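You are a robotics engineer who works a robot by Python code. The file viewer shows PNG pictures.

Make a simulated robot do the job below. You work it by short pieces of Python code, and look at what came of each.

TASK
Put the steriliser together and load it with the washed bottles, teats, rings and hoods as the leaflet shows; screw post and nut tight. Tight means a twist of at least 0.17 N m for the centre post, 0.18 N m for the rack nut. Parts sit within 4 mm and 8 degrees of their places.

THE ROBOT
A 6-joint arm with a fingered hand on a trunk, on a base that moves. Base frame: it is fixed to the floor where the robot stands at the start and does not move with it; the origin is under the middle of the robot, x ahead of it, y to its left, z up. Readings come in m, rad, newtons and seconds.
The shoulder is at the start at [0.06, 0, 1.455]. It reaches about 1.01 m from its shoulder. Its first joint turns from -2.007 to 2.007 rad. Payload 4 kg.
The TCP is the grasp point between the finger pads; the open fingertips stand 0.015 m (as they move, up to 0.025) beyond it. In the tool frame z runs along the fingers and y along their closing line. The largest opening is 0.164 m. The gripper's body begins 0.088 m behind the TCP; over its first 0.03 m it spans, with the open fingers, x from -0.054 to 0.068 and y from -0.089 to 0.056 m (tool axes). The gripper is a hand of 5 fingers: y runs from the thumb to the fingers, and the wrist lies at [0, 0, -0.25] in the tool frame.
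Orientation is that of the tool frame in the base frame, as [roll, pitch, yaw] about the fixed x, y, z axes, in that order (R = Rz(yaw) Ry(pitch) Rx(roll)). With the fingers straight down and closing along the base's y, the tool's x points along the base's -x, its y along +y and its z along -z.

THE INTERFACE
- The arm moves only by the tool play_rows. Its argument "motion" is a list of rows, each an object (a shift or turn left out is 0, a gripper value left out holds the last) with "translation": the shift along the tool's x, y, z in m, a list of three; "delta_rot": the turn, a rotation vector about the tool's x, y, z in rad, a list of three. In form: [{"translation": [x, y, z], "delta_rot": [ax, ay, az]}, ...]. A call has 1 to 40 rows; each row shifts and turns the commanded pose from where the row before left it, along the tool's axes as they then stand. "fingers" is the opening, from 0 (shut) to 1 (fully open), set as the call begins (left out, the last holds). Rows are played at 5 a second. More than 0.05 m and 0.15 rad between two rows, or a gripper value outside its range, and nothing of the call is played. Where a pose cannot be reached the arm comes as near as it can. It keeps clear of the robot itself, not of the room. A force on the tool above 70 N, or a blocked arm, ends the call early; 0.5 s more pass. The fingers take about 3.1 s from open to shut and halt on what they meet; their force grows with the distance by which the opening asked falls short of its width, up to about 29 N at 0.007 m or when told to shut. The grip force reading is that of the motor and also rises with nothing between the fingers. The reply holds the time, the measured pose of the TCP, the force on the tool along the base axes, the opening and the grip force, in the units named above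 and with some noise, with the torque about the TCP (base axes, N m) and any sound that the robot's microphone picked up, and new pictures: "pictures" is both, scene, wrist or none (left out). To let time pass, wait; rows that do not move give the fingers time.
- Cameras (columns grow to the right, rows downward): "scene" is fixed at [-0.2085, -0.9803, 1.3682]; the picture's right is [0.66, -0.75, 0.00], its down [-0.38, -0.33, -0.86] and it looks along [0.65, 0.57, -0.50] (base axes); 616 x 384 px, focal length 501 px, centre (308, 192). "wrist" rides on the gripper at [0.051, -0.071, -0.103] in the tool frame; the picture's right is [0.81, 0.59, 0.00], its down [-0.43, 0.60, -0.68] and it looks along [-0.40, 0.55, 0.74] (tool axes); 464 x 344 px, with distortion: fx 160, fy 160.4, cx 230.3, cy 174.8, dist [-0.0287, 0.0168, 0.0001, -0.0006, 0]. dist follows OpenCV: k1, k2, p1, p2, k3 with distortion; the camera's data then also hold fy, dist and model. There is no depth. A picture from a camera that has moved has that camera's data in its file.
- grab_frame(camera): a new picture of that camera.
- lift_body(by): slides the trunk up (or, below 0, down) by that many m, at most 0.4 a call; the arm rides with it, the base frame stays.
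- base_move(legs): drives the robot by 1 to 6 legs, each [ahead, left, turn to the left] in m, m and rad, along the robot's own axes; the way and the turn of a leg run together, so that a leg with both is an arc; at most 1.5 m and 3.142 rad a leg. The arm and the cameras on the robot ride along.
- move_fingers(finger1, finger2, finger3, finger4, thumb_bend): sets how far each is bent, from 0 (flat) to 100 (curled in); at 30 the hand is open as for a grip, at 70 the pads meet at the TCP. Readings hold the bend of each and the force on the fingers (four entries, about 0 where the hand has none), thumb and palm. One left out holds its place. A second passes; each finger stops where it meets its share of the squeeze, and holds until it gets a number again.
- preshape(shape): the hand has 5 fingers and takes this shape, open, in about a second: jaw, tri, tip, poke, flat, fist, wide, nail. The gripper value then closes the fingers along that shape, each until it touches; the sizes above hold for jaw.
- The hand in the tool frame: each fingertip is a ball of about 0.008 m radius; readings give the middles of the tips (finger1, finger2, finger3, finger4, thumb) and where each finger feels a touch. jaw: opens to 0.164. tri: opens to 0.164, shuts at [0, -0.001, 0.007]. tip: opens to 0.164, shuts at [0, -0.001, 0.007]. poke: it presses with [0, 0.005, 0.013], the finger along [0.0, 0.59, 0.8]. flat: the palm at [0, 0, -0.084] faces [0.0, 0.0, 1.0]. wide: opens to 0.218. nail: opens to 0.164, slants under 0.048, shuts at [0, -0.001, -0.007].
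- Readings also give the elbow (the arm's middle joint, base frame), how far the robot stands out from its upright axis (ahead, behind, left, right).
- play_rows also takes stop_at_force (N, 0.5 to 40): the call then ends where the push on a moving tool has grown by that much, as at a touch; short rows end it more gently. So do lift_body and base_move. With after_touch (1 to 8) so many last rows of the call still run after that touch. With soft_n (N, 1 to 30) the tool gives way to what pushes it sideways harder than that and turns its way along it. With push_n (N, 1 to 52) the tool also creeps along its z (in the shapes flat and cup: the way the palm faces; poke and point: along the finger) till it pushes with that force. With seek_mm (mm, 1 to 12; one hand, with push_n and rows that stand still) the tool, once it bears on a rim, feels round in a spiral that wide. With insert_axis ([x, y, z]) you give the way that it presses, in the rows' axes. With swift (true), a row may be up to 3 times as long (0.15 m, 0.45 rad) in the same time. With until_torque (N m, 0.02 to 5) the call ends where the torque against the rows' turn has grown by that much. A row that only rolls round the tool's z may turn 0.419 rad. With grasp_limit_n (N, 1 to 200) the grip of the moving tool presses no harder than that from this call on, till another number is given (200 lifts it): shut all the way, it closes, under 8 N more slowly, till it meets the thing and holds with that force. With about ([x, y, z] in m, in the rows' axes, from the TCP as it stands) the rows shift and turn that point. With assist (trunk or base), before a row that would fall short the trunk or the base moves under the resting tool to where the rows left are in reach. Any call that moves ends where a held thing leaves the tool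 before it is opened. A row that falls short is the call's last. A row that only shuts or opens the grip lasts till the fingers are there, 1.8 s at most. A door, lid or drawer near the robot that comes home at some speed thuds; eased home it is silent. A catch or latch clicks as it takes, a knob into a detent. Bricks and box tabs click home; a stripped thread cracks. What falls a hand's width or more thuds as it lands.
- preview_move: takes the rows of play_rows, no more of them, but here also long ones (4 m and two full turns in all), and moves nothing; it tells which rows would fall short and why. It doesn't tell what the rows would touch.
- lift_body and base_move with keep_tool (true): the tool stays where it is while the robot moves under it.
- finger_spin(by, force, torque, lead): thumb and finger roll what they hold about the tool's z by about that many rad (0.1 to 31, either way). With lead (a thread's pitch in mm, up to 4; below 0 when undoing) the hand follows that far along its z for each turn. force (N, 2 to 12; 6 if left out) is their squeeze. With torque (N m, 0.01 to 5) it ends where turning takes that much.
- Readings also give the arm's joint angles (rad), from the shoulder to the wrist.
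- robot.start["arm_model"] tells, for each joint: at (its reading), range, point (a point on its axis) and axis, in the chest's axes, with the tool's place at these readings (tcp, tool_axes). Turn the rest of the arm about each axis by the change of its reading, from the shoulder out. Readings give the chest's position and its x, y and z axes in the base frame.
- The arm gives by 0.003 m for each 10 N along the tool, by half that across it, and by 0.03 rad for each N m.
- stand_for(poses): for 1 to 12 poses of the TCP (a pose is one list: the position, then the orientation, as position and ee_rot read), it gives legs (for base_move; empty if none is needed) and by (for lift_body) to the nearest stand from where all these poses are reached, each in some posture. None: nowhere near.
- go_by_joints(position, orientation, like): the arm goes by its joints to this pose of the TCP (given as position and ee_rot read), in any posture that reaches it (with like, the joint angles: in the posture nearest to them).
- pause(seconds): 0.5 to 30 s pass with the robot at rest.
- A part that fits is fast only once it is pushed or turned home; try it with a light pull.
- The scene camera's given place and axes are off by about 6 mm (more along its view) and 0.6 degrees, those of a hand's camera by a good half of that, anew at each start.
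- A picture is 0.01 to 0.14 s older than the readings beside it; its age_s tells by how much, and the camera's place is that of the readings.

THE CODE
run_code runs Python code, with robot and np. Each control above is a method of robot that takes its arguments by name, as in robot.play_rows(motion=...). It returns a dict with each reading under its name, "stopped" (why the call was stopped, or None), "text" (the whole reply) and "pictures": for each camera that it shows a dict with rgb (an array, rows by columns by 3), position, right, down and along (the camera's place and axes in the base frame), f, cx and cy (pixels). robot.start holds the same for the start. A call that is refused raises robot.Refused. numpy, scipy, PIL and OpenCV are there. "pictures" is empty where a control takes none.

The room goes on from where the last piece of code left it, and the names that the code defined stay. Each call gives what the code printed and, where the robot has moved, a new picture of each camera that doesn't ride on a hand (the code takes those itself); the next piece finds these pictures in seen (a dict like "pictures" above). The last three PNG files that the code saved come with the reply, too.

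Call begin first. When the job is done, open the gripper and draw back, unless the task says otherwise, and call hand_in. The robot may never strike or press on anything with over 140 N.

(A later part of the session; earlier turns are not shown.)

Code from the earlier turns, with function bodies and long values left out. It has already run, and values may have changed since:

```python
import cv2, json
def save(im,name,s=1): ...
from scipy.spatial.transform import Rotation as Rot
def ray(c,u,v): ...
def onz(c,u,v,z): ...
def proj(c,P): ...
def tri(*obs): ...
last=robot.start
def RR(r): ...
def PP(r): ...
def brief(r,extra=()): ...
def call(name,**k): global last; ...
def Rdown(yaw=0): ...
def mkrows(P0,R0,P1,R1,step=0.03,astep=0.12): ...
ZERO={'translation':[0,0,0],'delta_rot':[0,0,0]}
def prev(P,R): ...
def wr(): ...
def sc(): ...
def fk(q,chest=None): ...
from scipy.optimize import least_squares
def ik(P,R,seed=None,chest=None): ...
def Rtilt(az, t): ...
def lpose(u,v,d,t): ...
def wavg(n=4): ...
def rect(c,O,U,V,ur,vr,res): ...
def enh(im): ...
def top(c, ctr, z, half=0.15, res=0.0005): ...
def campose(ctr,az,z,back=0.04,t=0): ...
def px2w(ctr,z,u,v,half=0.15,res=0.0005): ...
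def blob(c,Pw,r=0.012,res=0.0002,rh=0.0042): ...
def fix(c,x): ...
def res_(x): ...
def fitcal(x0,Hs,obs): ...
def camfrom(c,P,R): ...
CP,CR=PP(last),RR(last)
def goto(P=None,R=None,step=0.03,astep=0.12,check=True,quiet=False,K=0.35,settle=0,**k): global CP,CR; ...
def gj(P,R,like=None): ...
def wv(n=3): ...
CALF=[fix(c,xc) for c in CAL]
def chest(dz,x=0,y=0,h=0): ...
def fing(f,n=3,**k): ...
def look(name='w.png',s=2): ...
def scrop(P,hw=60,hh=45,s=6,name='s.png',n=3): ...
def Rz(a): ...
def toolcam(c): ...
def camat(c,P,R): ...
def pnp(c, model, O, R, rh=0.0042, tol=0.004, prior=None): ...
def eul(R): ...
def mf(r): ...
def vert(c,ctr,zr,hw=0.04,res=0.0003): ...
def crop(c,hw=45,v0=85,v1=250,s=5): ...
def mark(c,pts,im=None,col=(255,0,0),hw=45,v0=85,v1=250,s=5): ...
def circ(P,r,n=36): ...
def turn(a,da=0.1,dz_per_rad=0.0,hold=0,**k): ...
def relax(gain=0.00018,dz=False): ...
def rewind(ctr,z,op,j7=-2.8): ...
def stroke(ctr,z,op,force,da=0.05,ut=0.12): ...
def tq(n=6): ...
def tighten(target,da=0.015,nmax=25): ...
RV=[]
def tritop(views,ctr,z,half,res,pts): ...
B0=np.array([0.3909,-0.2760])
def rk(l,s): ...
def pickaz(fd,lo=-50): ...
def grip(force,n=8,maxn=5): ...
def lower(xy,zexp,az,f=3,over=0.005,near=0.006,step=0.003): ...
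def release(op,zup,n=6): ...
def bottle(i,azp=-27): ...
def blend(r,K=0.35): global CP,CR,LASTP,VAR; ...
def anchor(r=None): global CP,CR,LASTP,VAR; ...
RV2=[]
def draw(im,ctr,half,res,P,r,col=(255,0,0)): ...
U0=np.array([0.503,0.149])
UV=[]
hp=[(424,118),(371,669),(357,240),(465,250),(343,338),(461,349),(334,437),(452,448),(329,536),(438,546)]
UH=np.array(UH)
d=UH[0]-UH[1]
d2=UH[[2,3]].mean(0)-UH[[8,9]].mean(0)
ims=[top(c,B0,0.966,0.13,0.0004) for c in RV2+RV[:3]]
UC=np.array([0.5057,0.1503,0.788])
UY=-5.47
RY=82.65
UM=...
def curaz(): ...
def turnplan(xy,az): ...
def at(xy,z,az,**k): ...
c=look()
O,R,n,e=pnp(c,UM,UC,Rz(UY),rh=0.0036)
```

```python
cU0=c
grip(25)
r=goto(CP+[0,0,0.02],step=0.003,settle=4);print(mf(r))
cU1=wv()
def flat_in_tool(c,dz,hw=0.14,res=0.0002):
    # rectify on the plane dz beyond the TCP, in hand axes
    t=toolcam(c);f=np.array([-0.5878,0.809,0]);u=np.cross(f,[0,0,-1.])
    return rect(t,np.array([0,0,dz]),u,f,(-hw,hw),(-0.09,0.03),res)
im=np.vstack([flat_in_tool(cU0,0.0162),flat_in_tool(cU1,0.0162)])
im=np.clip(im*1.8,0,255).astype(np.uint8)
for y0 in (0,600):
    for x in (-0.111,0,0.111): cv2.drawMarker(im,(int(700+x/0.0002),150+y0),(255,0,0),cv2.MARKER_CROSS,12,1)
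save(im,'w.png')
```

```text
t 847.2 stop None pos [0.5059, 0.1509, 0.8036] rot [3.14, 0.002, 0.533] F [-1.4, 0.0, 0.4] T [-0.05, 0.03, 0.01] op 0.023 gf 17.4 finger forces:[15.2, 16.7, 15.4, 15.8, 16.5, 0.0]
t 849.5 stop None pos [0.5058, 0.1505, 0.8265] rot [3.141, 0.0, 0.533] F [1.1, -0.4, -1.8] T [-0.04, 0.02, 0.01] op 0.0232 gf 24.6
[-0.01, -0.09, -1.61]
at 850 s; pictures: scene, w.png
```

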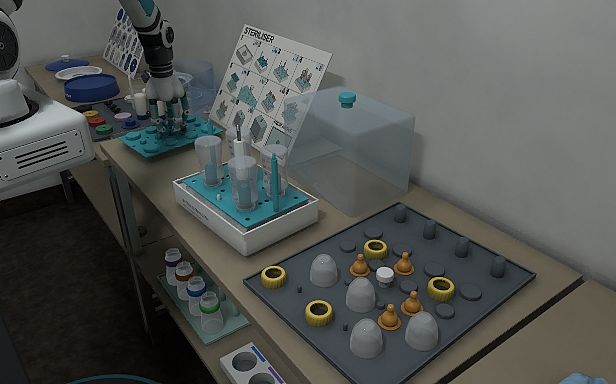

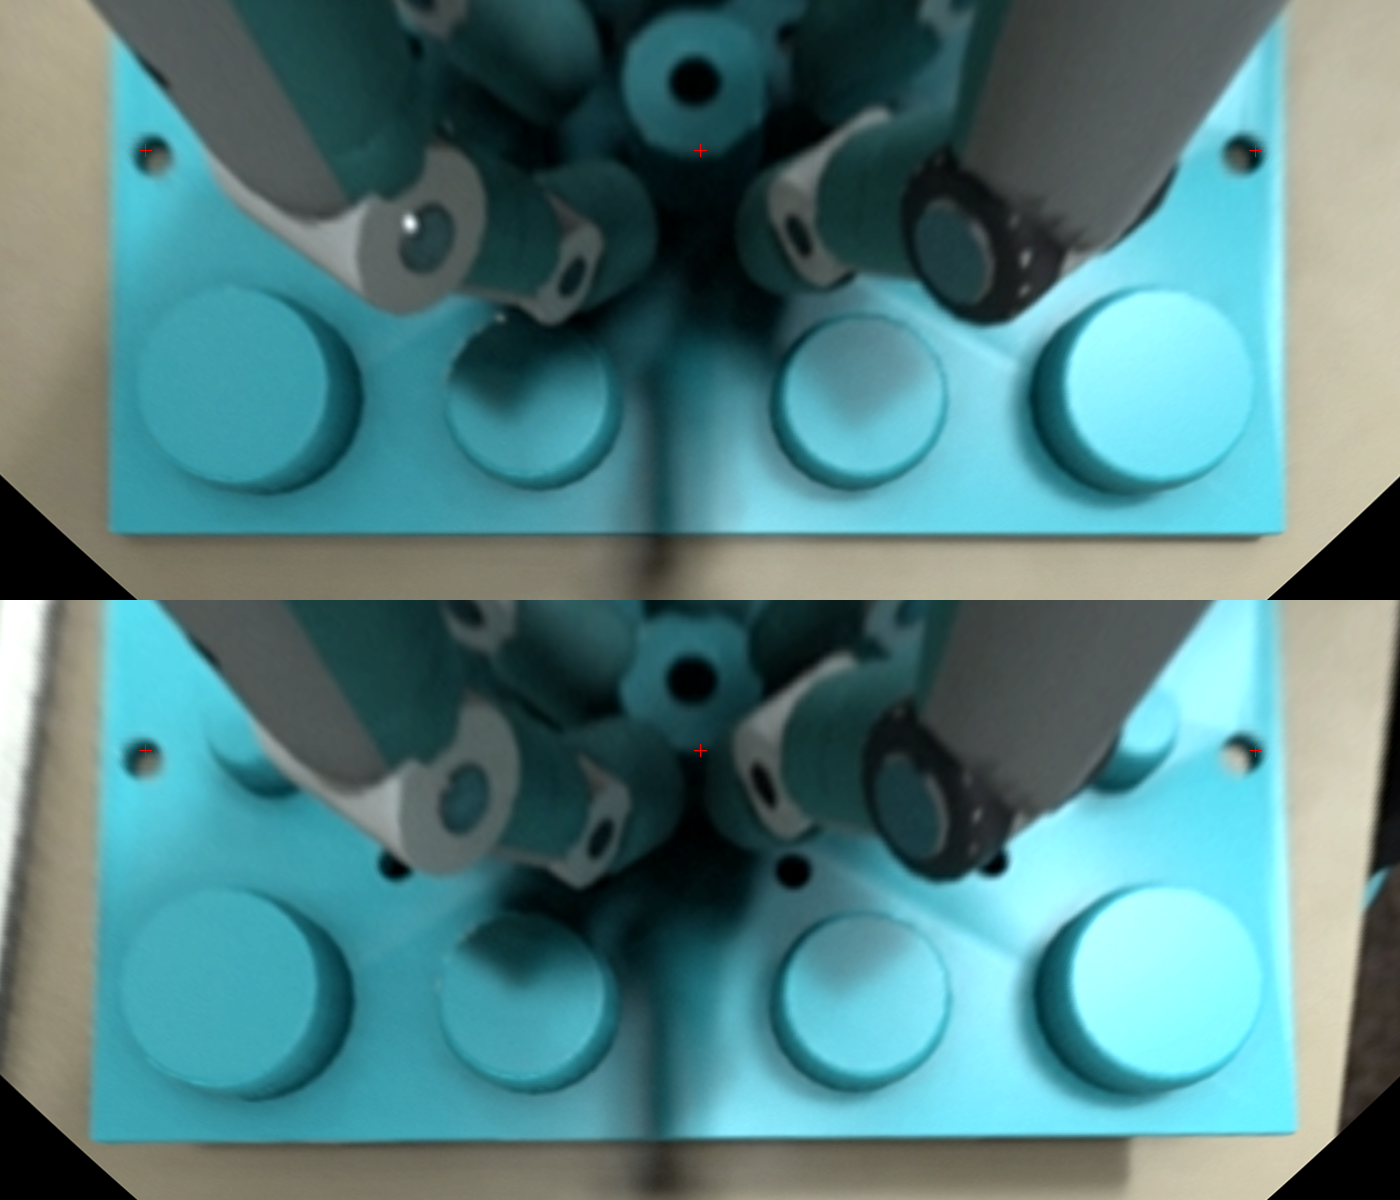

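```python
fT=np.array([-0.5878,0.809,0]);uT=np.cross(fT,[0,0,-1.])
def inhand(c,pts,model,dz=0.0162):
    t=toolcam(c)
    px=[proj(t,np.array([0,0,dz])+uT*(-0.14+u*0.0002)+fT*(0.03-v*0.0002)) for u,v in pts]
    R0=np.stack([uT,fT,[0,0,-1.]],1)
    def f(x): return np.concatenate([proj(t,x[:3]+R0@Rot.from_rotvec(x[3:]).as_matrix()@m)-p_ for m,p_ in zip(model,px)])
    o=least_squares(f,np.r_[0,0,dz,0,0,0],x_scale=0.001)
    print('u,f,z mm',R0.T@o.x[:3]*1000,'deg',np.degrees(o.x[3:]),'res',np.round(o.fun,2))
    return o.x[:3],R0@Rot.from_rotvec(o.x[3:]).as_matrix()
MOD=np.array([[-0.111,0,0],[0.111,0,0],[-0.1193,-0.0769,0],[0.1193,-0.0769,0],[0,0,0.018]])
h0=inhand(cU0,[(153,156),(1244,153),(110,533),(1283,532),(694,80)],MOD)
h1=inhand(cU1,[(142,159),(1242,154),(91,541),(1296,533),(692,81)],MOD)
print('world ref',cU0['P']+cU0['R']@h0[0],eul(cU0['R']@h0[1]))
print('world now',cU1['P']+cU1['R']@h1[0],eul(cU1['R']@h1[1]))
scrop(PP(last),70,45,8);
```

```text
u,f,z mm [ -0.7872   0.5358 -18.1775] deg [ 0.0051 -0.0354  0.0528] res [ 0.39  0.19  0.3  -0.09 -0.14  0.03 -0.17  0.06 -0.11 -0.21]
u,f,z mm [ -1.2872  -0.5903 -17.2923] deg [-1.6867  0.2324  0.3996] res [ 0.09  0.01  0.05 -0.1  -0.04 -0.01 -0.03  0.02 -0.    0.07]
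world ref [0.5061 0.1504 0.7868] [  0.0408  -0.028  174.5776]
world now [0.5074 0.1505 0.8086] [ -1.6712   0.2648 174.922 ]
at 850 s; pictures: s.png
```

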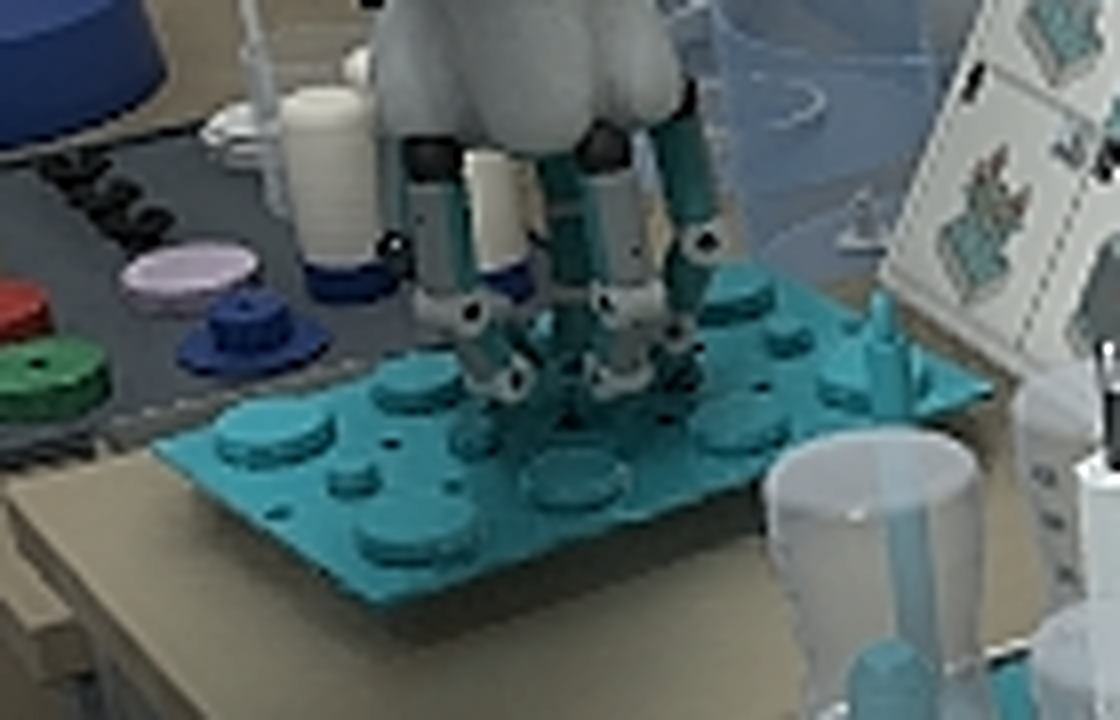

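```python
def heldpose(O,Rw,h):
    R=Rw@h[1].T;return np.array(O)-R@h[0],R
goto([CP[0]-0.01,CP[1],1.045],step=0.015,quiet=True)
RwU=Rz(RY-180)
P,R=heldpose([0.44,-0.05,1.028],RwU,h1);goto(P,R,step=0.015,astep=0.08,quiet=True)
P,R=heldpose([*B0,1.028],RwU,h1);goto(P,R,step=0.015,quiet=True,settle=2)
P,R=heldpose([*B0,1.0],RwU,h1);goto(P,R,step=0.004,stop_at_force=3,settle=2);goto(P,R,settle=3);print(P)
cU2=wv()
im=np.clip(np.vstack([flat_in_tool(cU1,0.0162),flat_in_tool(cU2,0.0162)])*1.5,0,255).astype(np.uint8)
for y0 in (0,600):
    for x in (-0.111,0,0.111): cv2.drawMarker(im,(int(700+x/0.0002),150+y0),(255,0,0),cv2.MARKER_CROSS,12,1)
save(im,'w.png');scrop(np.r_[B0,0.98],80,60,7);
```

```text
t 864.5 stop None pos [0.3908, -0.2756, 1.0173] rot [3.116, 0.023, 2.065] F [-0.3, -0.4, -1.6] T [0.01, 0.0, -0.01] op 0.0227 gf 24.9
t 865.5 stop None pos [0.3916, -0.2779, 1.0165] rot [3.116, 0.023, 2.065] F [0.3, -0.3, -2.1] T [-0.01, -0.01, -0.02] op 0.0227 gf 24.5
[ 0.3908 -0.2772  1.0173]
at 866 s; pictures: scene, w.png, s.png
```

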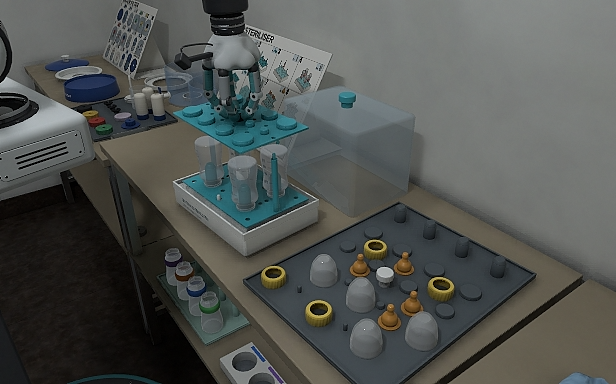

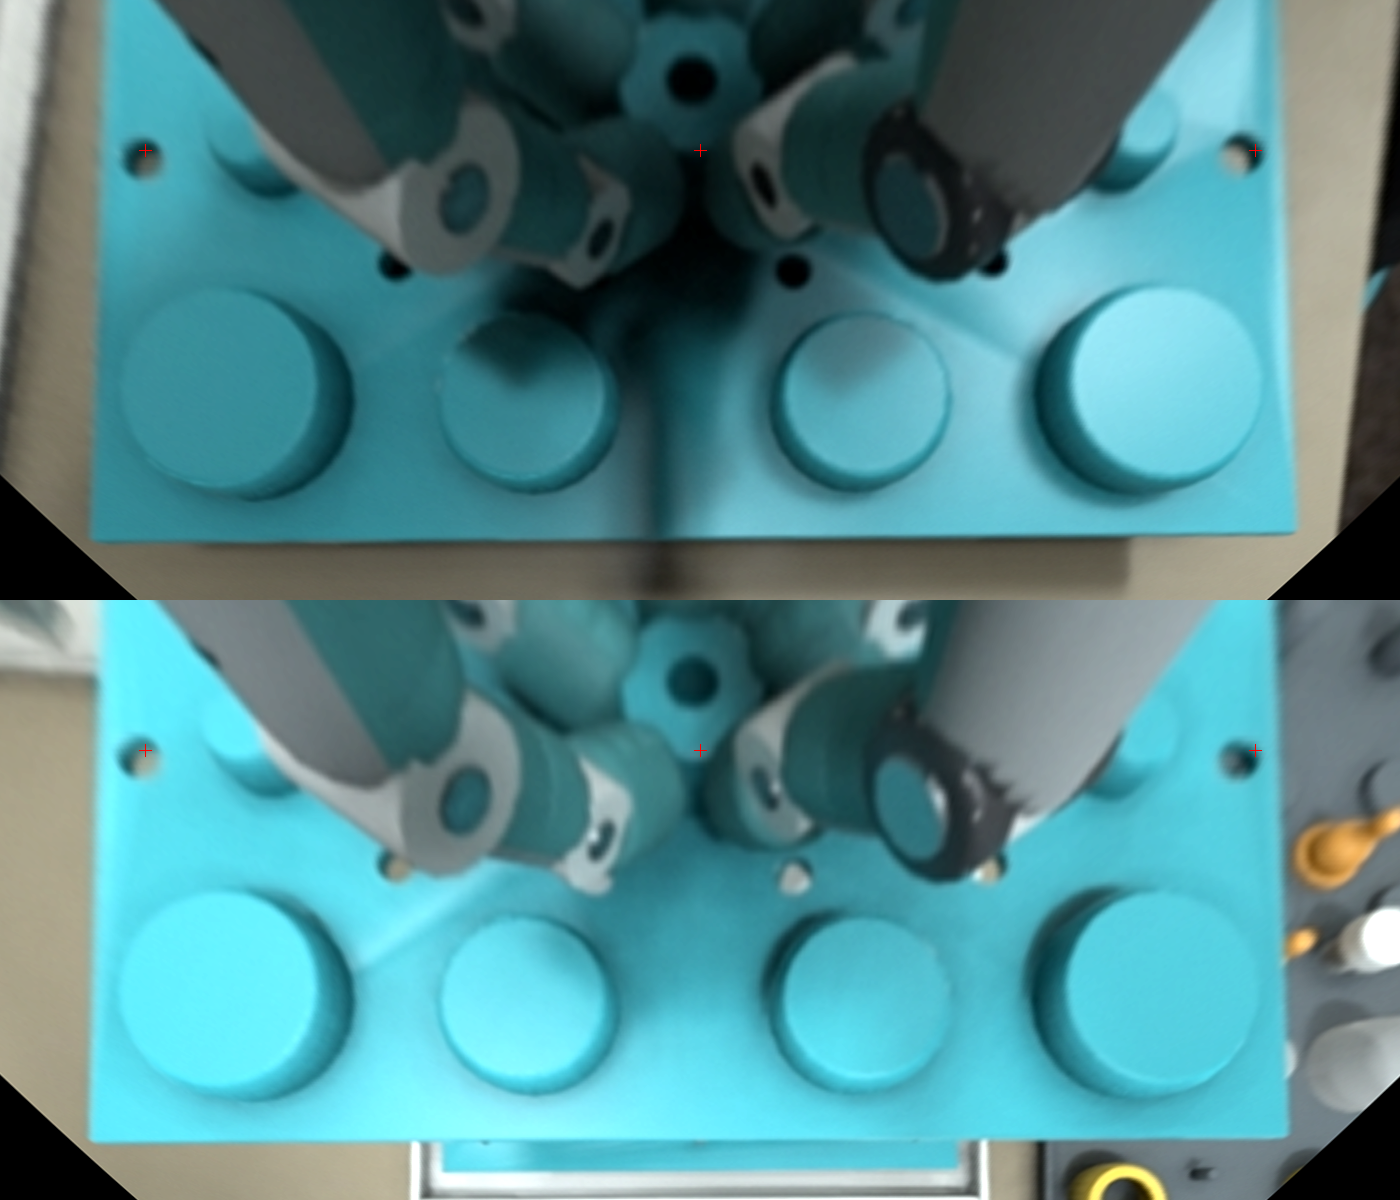

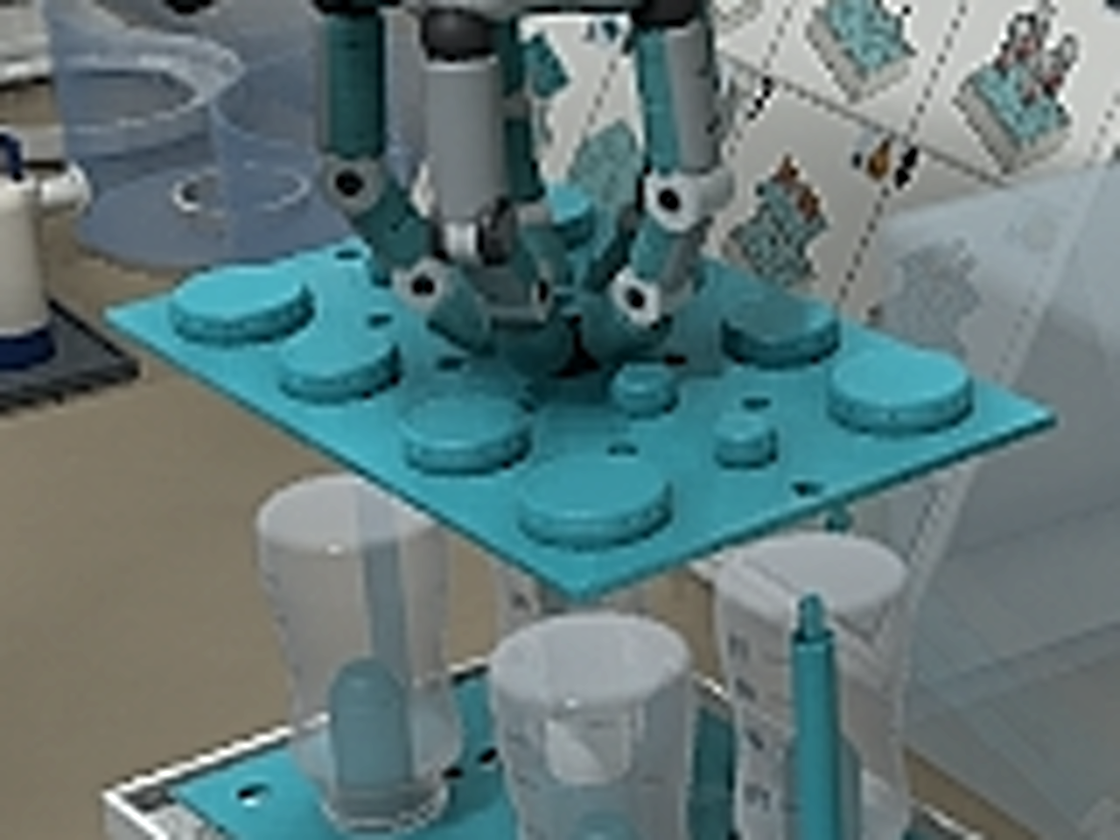

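```python
h2=inhand(cU2,[(140,158),(1239,160),(90,541),(1288,538),(693,80)],MOD)
print('world now',cU2['P']+cU2['R']@h2[0],eul(cU2['R']@h2[1]))
P,R=heldpose([*B0,0.996],RwU,h2);goto(P,R,step=0.002,stop_at_force=3,settle=2)
P,R=heldpose([*B0,0.976],RwU,h2);r=goto(P,R,step=0.001,stop_at_force=3,settle=3,check=False);print(mf(r))
cU3=wv()
im=np.clip(np.vstack([flat_in_tool(cU2,0.0162),flat_in_tool(cU3,0.0162)])*1.3,0,255).astype(np.uint8)
save(im,'w.png');scrop(np.r_[B0,0.96],80,60,7);
```

```text
u,f,z mm [ -1.2825  -0.9908 -17.195 ] deg [-1.1373  0.5245  0.1857] res [ 0.17  0.26 -0.12 -0.03 -0.01  0.06 -0.08  0.17  0.1  -0.56]
world now [ 0.3911 -0.2761  0.9992] [  0.8166   0.3498 -97.4691]
t 866.5 stop None pos [0.3919, -0.2759, 1.0132] rot [3.128, 0.016, 2.064] F [0.4, 0.3, -3.0] T [-0.01, -0.02, 0.02] op 0.0227 gf 25.5
t 870.3 stop stopped in row 16: the force on the tool changed by as much as was asked; the commanded pose now lies on the row's line, as far along as the tool got pos [0.3912, -0.2772, 0.9994] rot [3.128, 0.016, 2.064] F [-0.3, 0.1, -0.9] T [-0.03, 0.04, 0.01] op 0.0227 gf 24.9
[-0.3, 0.1, -0.9]
at 870 s; pictures: scene, w.png, s.png
```

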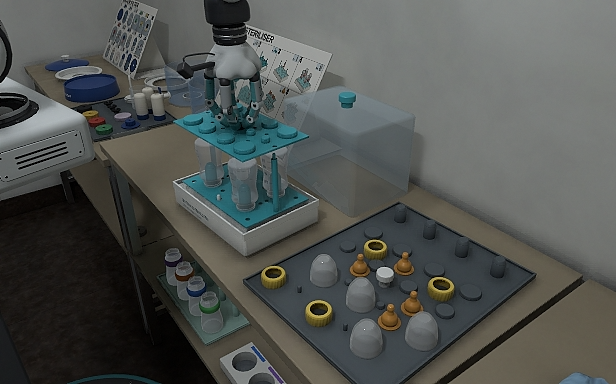

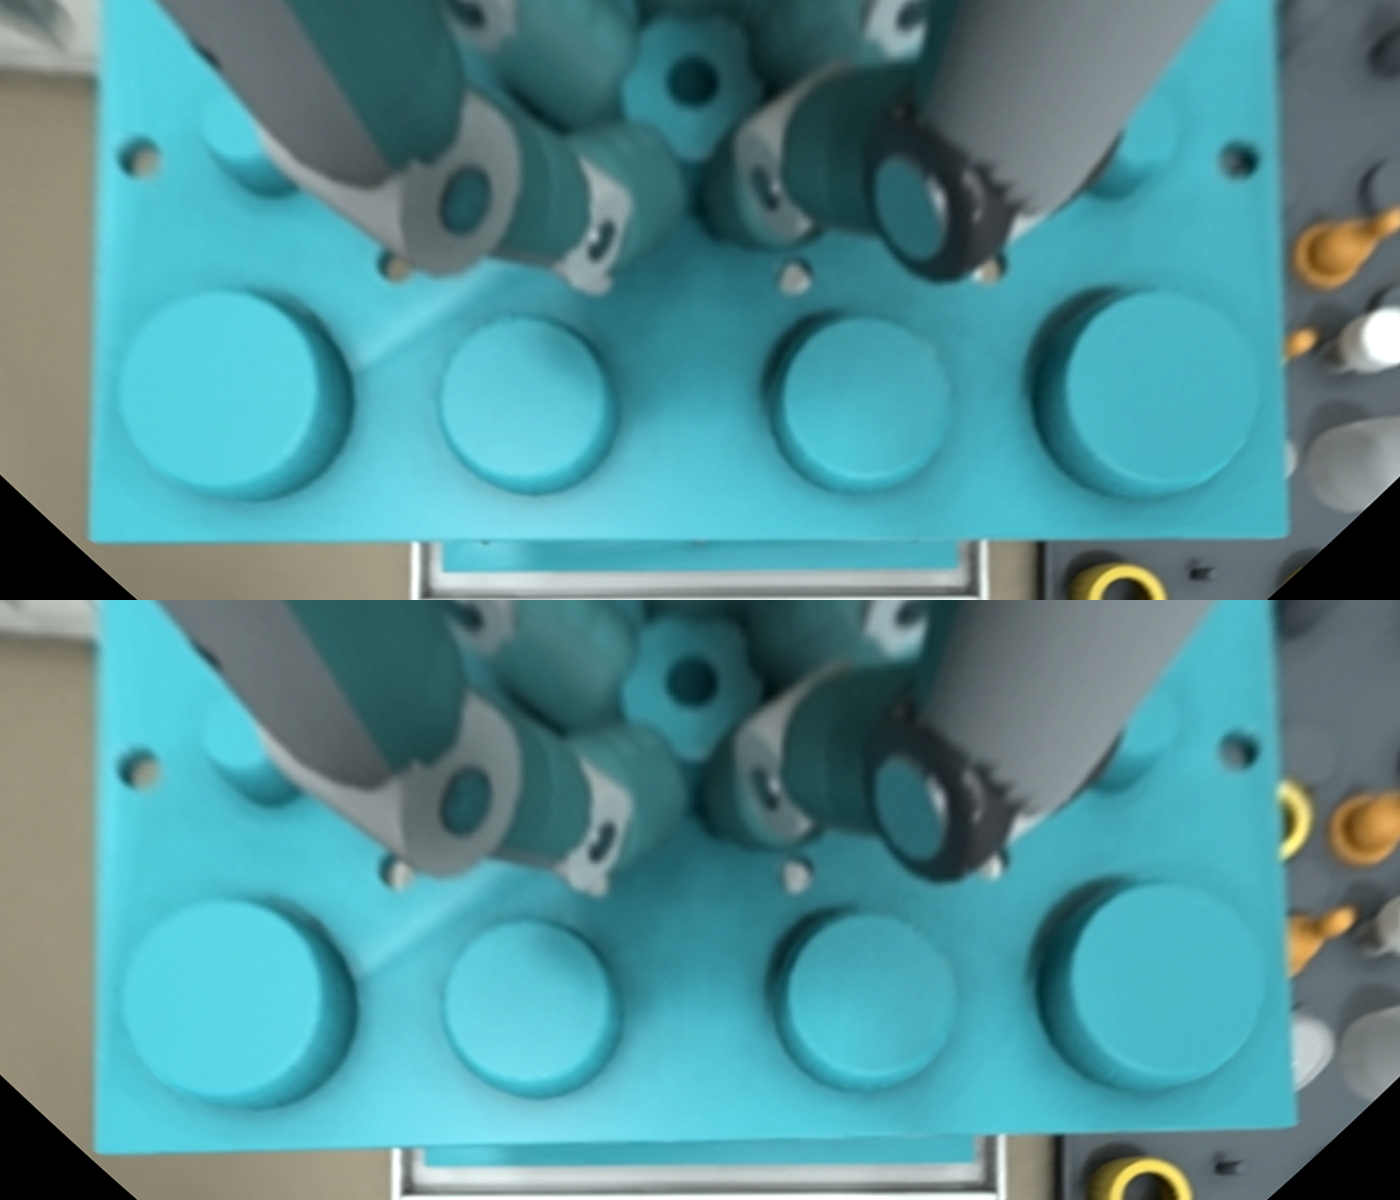

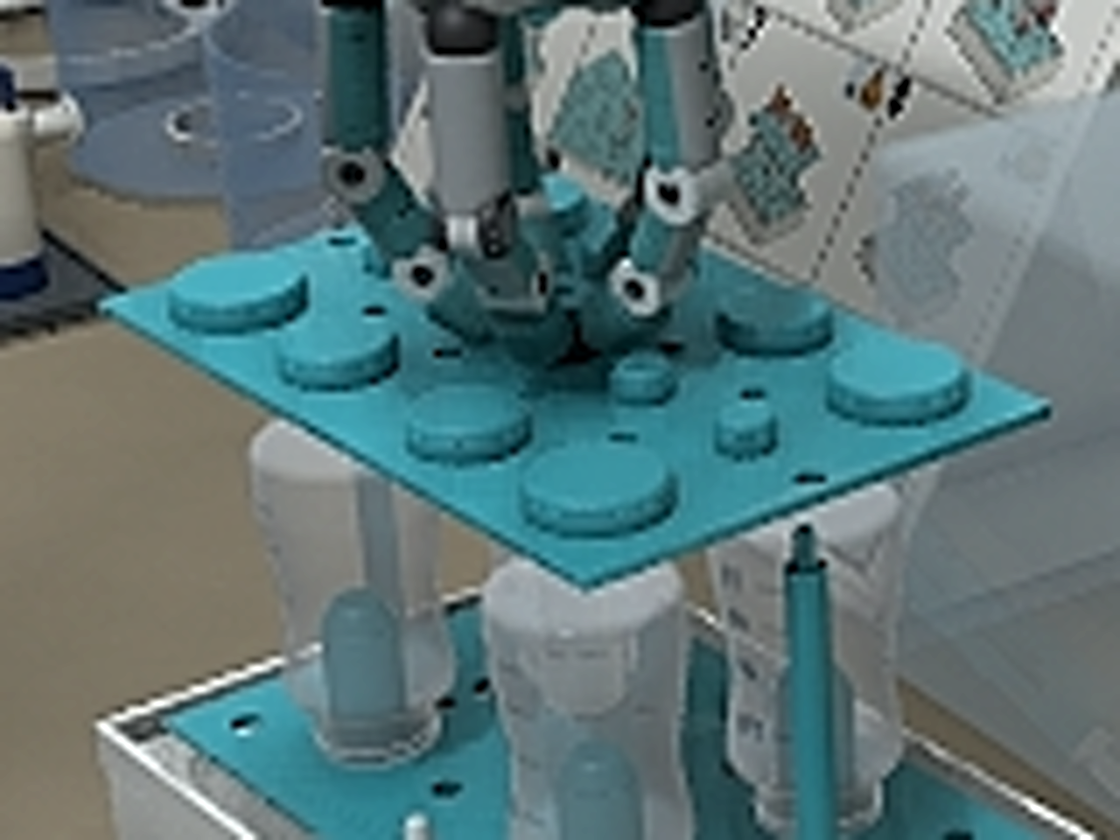

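```python
h3=inhand(cU3,[(140,170),(1239,150),(97,553),(1296,526),(693,81)],MOD)
print('world now',cU3['P']+cU3['R']@h3[0],eul(cU3['R']@h3[1]))
def nudge(d,n=4,show=True):
    global CP
    r=call('play_rows',motion=[{'translation':(CR.T@np.array(d,float)).tolist()}]+[ZERO]*n);CP=CP+np.array(d,float)
    if show: print(r['position'],'F',mf(r),'T',r['wrist_torque'],r['stopped'])
    return r
nudge([0,0,0])
for i in range(4):
    r=nudge([0,0,-0.0007])
    if mf(r)[2]>3: break
```

```text
u,f,z mm [ -1.2824  -1.031  -17.2594] deg [-1.2693  0.5296  1.3352] res [ 0.03  0.37  0.06  0.04 -0.03 -0.04 -0.08  0.09  0.1  -0.44]
world now [ 0.3911 -0.2764  0.9819] [ -0.0519   0.2234 -96.4056]
[0.3912, -0.2772, 0.9994] F [-1.0, 0.43, -0.8] T [0.01, -0.02, -0.01] None
[0.3912, -0.2772, 0.9994] F [-0.76, 0.12, -0.88] T [0.0, -0.02, 0.02] None
[0.3912, -0.2773, 0.9992] F [-0.55, 0.5, 1.77] T [0.05, 0.05, -0.01] None
[0.3912, -0.2773, 0.9991] F [-0.83, 0.87, 4.04] T [0.04, 0.05, -0.01] None
at 875 s; pictures: scene
```

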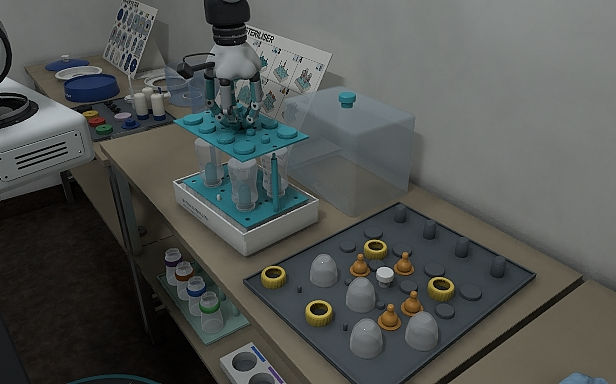

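```python
def wrench(n=8):
    L=[call('play_rows',motion=[ZERO]) for i in range(n)]
    return np.mean([x['wrist_force'] for x in L],0),np.mean([x['wrist_torque'] for x in L],0)
F1,T1=wrench(14)
nudge([0,0,0.0035]);F0,T0=wrench(14)
dF=F1-F0;dT=T1-T0;print(F1,T1,F0,T0)
rz=-0.02;ry=(dT[0]+rz*dF[1])/dF[2];rx=(rz*dF[0]-dT[1])/dF[2]
print('contact from hub',np.array([rx,ry])-(CR@h3[0])[:2])
```

```text
[0.3903, -0.2774, 1.0004] F [-0.92, 0.72, -2.18] T [-0.01, 0.0, 0.0] None
[-0.9     1.0571  4.0286] [0.0143 0.0343 0.005 ] [-1.0786  0.8    -2.3143] [0.0207 0.0129 0.    ]
contact from hub [-0.0034 -0.0031]
at 884 s; pictures: scene
```

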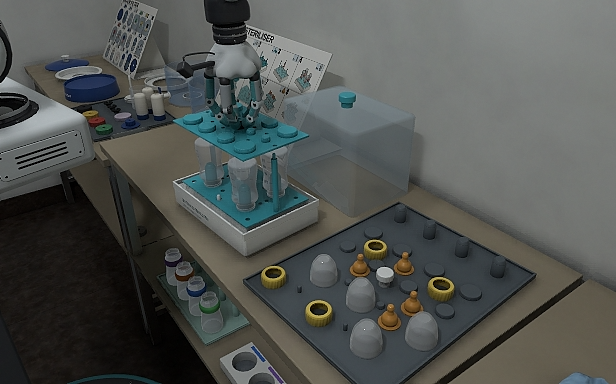

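```python
for d in ([-0.0007,0,0],[-0.0007,0,0],[0.0007,0,0],[0,0.0007,0],[0,0.0007,0],[0,-0.0007,0]):
    print(d,end=' ');nudge(d,7)
cU4=wv()
save(np.clip(np.vstack([flat_in_tool(cU3,0.0162),flat_in_tool(cU4,0.0162)])*1.3,0,255).astype(np.uint8),'w.png')
```

```text
[-0.0007, 0, 0] [0.39, -0.2769, 1.0001] F [-0.01, -0.14, -1.73] T [0.0, 0.0, -0.05] None
[-0.0007, 0, 0] [0.39, -0.2769, 1.0001] F [0.1, 0.15, -1.78] T [0.03, 0.02, 0.01] None
[0.0007, 0, 0] [0.39, -0.2769, 1.0001] F [-0.08, -0.04, -1.77] T [-0.01, 0.03, -0.03] None
[0, 0.0007, 0] [0.39, -0.2769, 1.0001] F [0.07, -0.07, -1.79] T [-0.02, -0.02, 0.01] None
[0, 0.0007, 0] [0.393, -0.2762, 0.9989] F [-0.11, -0.44, -1.58] T [-0.01, 0.0, -0.03] None
[0, -0.0007, 0] [0.393, -0.2762, 0.9989] F [-0.4, -0.54, -1.56] T [0.0, -0.01, 0.0] None
at 896 s; pictures: scene, w.png
```

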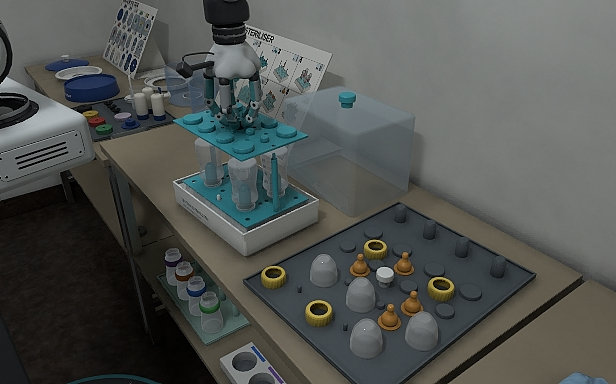

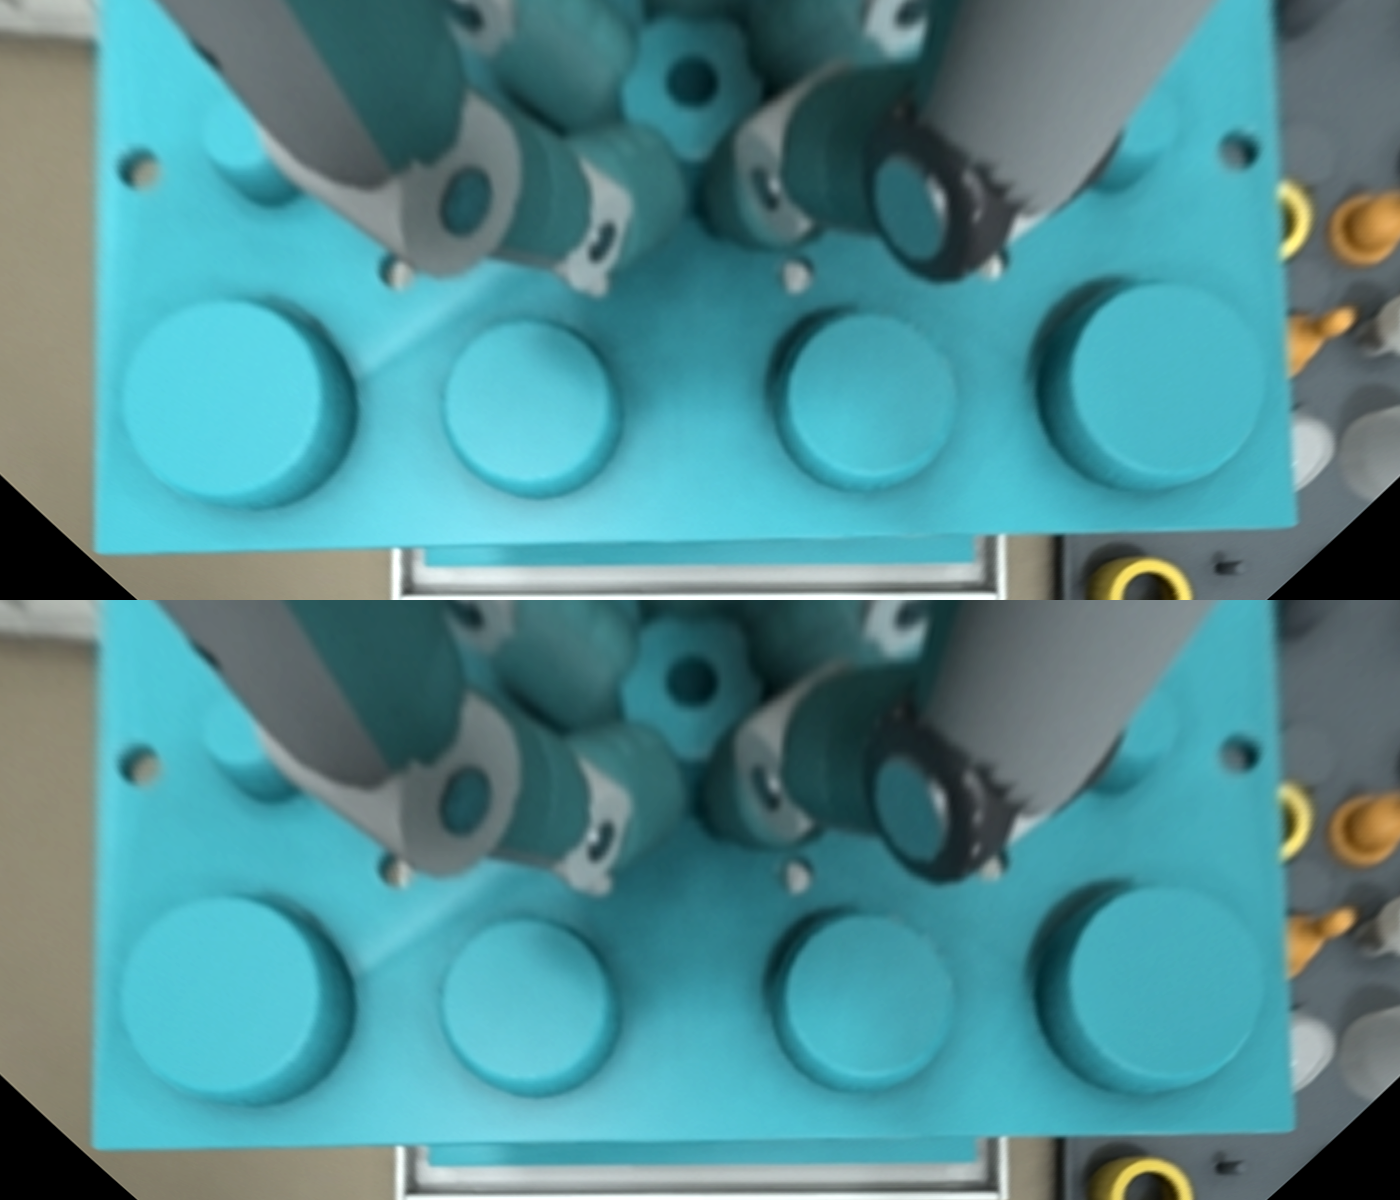

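```python
for i in range(7):
    r=nudge([0,0,-0.0008],3)
    if mf(r)[2]>2: break
```

```text
[0.3917, -0.2775, 0.9987] F [-0.17, -0.17, -2.02] T [0.0, -0.01, -0.02] None
[0.3905, -0.2764, 0.9986] F [-0.09, 0.03, -1.6] T [-0.03, -0.02, 0.01] None
[0.3907, -0.2766, 0.9984] F [0.07, -0.11, -1.78] T [0.0, 0.04, 0.01] None
[0.3914, -0.2767, 0.9974] F [0.28, -0.34, -1.59] T [0.0, 0.0, 0.02] None
[0.3918, -0.2765, 0.997] F [-0.86, -0.05, -2.03] T [0.02, 0.02, 0.01] None
[0.3916, -0.2755, 0.9959] F [0.03, -0.13, -2.06] T [0.02, 0.02, 0.01] None
[0.3918, -0.2758, 0.9957] F [-0.2, -0.08, -1.57] T [-0.01, -0.03, -0.02] None
at 905 s; pictures: scene
```

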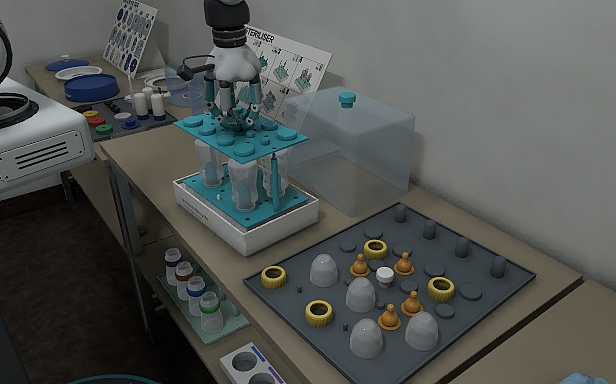

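```python
for i in range(4):
    r=nudge([0,0,-0.0012],2)
    assert mf(r)[2]<2
cU5=wv()
def edge_angle(im,x0,x1,y0,y1,ch=lambda a:a[...,2]-a[...,0],sign=-1):
    g=cv2.GaussianBlur(ch(im.astype(float)),(0,0),2);xs=np.arange(x0,x1,8);ys=[]
    for x in xs:
        d=sign*np.gradient(g[y0:y1,x-3:x+4].mean(1));k=np.argmax(d);w_=np.clip(d-0.5*d[k],0,None)*(abs(np.arange(len(d))-k)<8);ys.append(y0+(w_*np.arange(len(d))).sum()/w_.sum())
    return xs,np.array(ys)
def yawerr(c):
    im=flat_in_tool(c,0.0162)
    a=edge_angle(im,120,370,520,575);b=edge_angle(im,1070,1270,505,565)
    k=np.polyfit(np.r_[a[0],b[0]],np.r_[a[1],b[1]],1)
    return -np.degrees(np.arctan(k[0]))
print([round(yawerr(c),2) for c in (cU0,cU1,cU2,cU3,cU4,cU5)])
print('hand az',np.degrees(np.arctan2(*(cU5['R']@fT)[[1,0]])))
save(np.clip(np.vstack([flat_in_tool(cU4,0.0162),flat_in_tool(cU5,0.0162)])*1.3,0,255).astype(np.uint8),'w.png');scrop(np.r_[B0,0.96],80,60,7);
```

```text
[0.3912, -0.2769, 0.9947] F [-0.24, 0.06, -1.73] T [0.03, -0.03, 0.01] None
[0.3913, -0.276, 0.9923] F [-0.21, -0.15, -1.73] T [0.0, -0.02, 0.03] None
[0.3913, -0.2768, 0.9913] F [0.12, 0.36, -1.74] T [-0.02, -0.01, 0.01] None
[0.3923, -0.2764, 0.9899] F [-0.11, 0.27, -2.02] T [0.01, 0.01, -0.01] None
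[np.float64(-0.0), np.float64(0.41), np.float64(0.09), np.float64(0.96), np.float64(0.58), np.float64(0.77)]
hand az -7.716318941315178
at 910 s; pictures: scene, w.png, s.png
```

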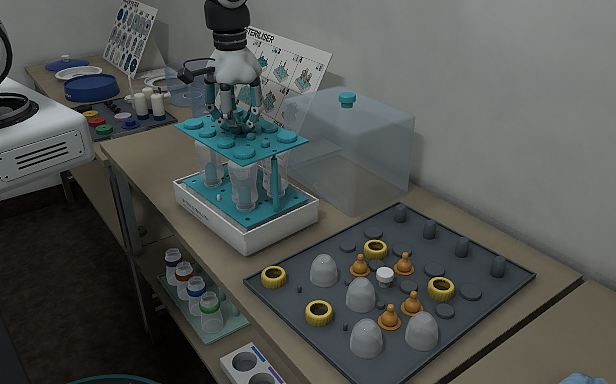

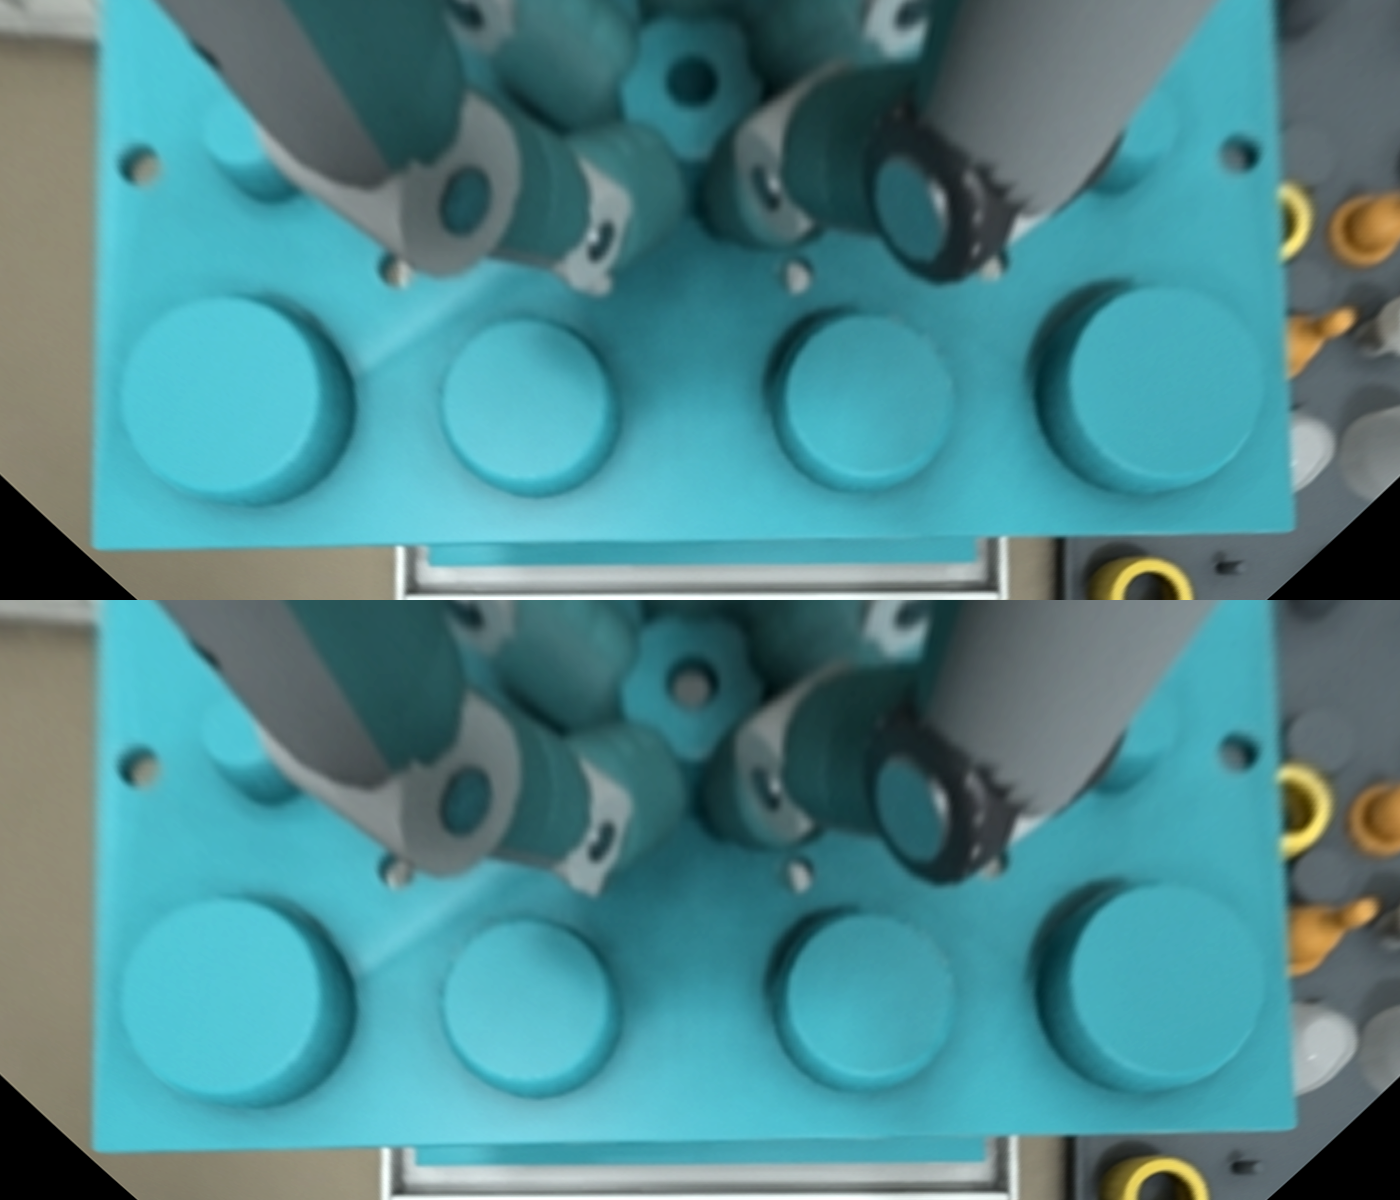

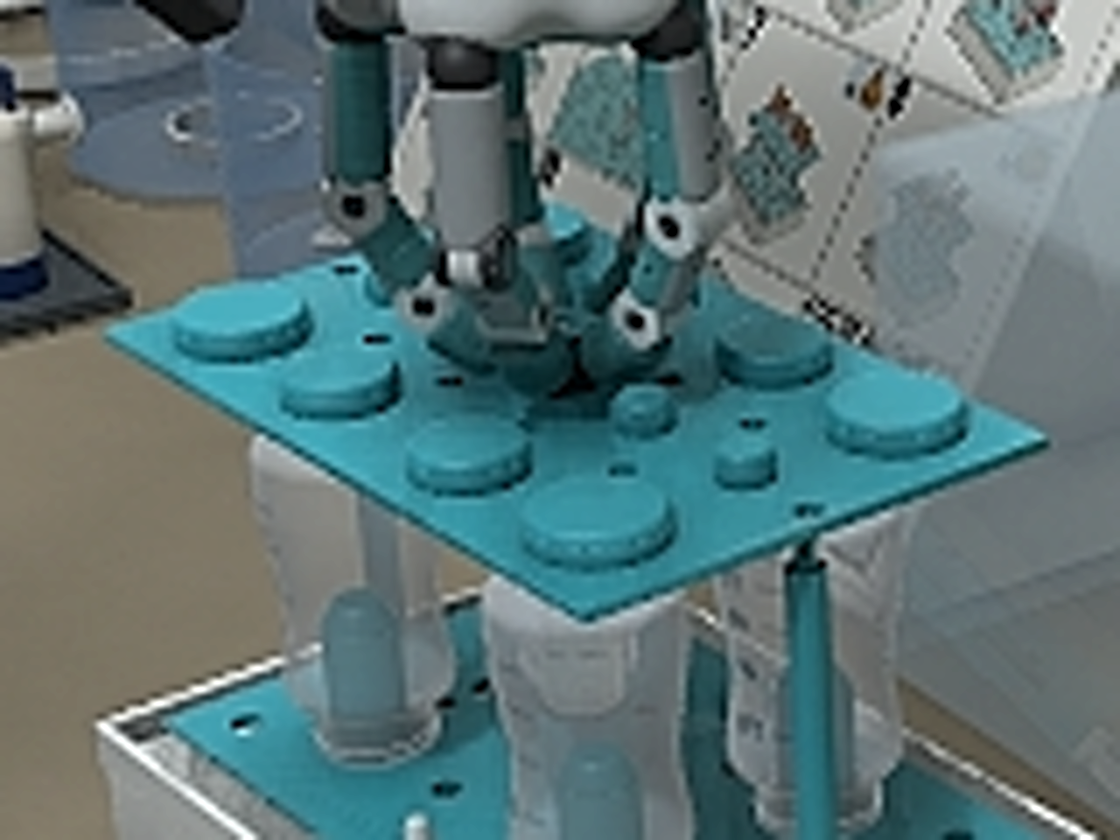

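```python
call('play_rows',motion=[{'delta_rot':[0,0,0.014]}]+[ZERO]*3,about=h3[0].tolist());CR=CR@Rot.from_rotvec([0,0,0.014]).as_matrix()
for i in range(20):
    r=nudge([0,0,-0.0012],2)
    if mf(r)[2]>1.5: break
cU6=wv()
save(np.clip(np.vstack([flat_in_tool(cU5,0.0162),flat_in_tool(cU6,0.0162)])*1.3,0,255).astype(np.uint8),'w.png');scrop(np.r_[B0,0.96],80,60,7);
```

```text
[0.3923, -0.2763, 0.9896] F [-0.28, 0.02, -1.77] T [-0.02, 0.03, 0.0] None
[0.3917, -0.2764, 0.9868] F [-0.02, -0.13, -1.69] T [0.03, 0.03, 0.0] None
[0.3923, -0.2766, 0.9865] F [-0.71, 0.25, -1.77] T [0.03, 0.0, 0.07] None
[0.3921, -0.2768, 0.9849] F [-1.28, 0.75, -1.53] T [0.02, 0.0, -0.01] None
[0.3908, -0.2765, 0.9834] F [-0.24, 0.07, -1.66] T [-0.01, -0.05, 0.01] None
[0.3911, -0.2767, 0.9831] F [0.11, -0.03, -1.8] T [0.0, -0.01, -0.01] None
[0.3919, -0.2764, 0.9812] F [-0.21, -0.33, -1.59] T [0.01, 0.0, 0.02] None
[0.3907, -0.277, 0.9801] F [-0.05, -0.6, -1.72] T [0.02, -0.01, 0.01] None
[0.3915, -0.2762, 0.979] F [-0.74, 0.24, -1.7] T [-0.02, 0.0, -0.02] None
[0.3922, -0.2763, 0.9764] F [-1.17, 0.55, -1.24] T [-0.01, -0.01, -0.01] None
[0.3915, -0.2759, 0.9762] F [-1.1, 0.49, 0.12] T [0.0, -0.05, 0.04] None
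[0.3914, -0.276, 0.9761] F [-0.85, 0.86, 1.98] T [0.0, -0.05, 0.02] None
at 924 s; pictures: scene, w.png, s.png
```

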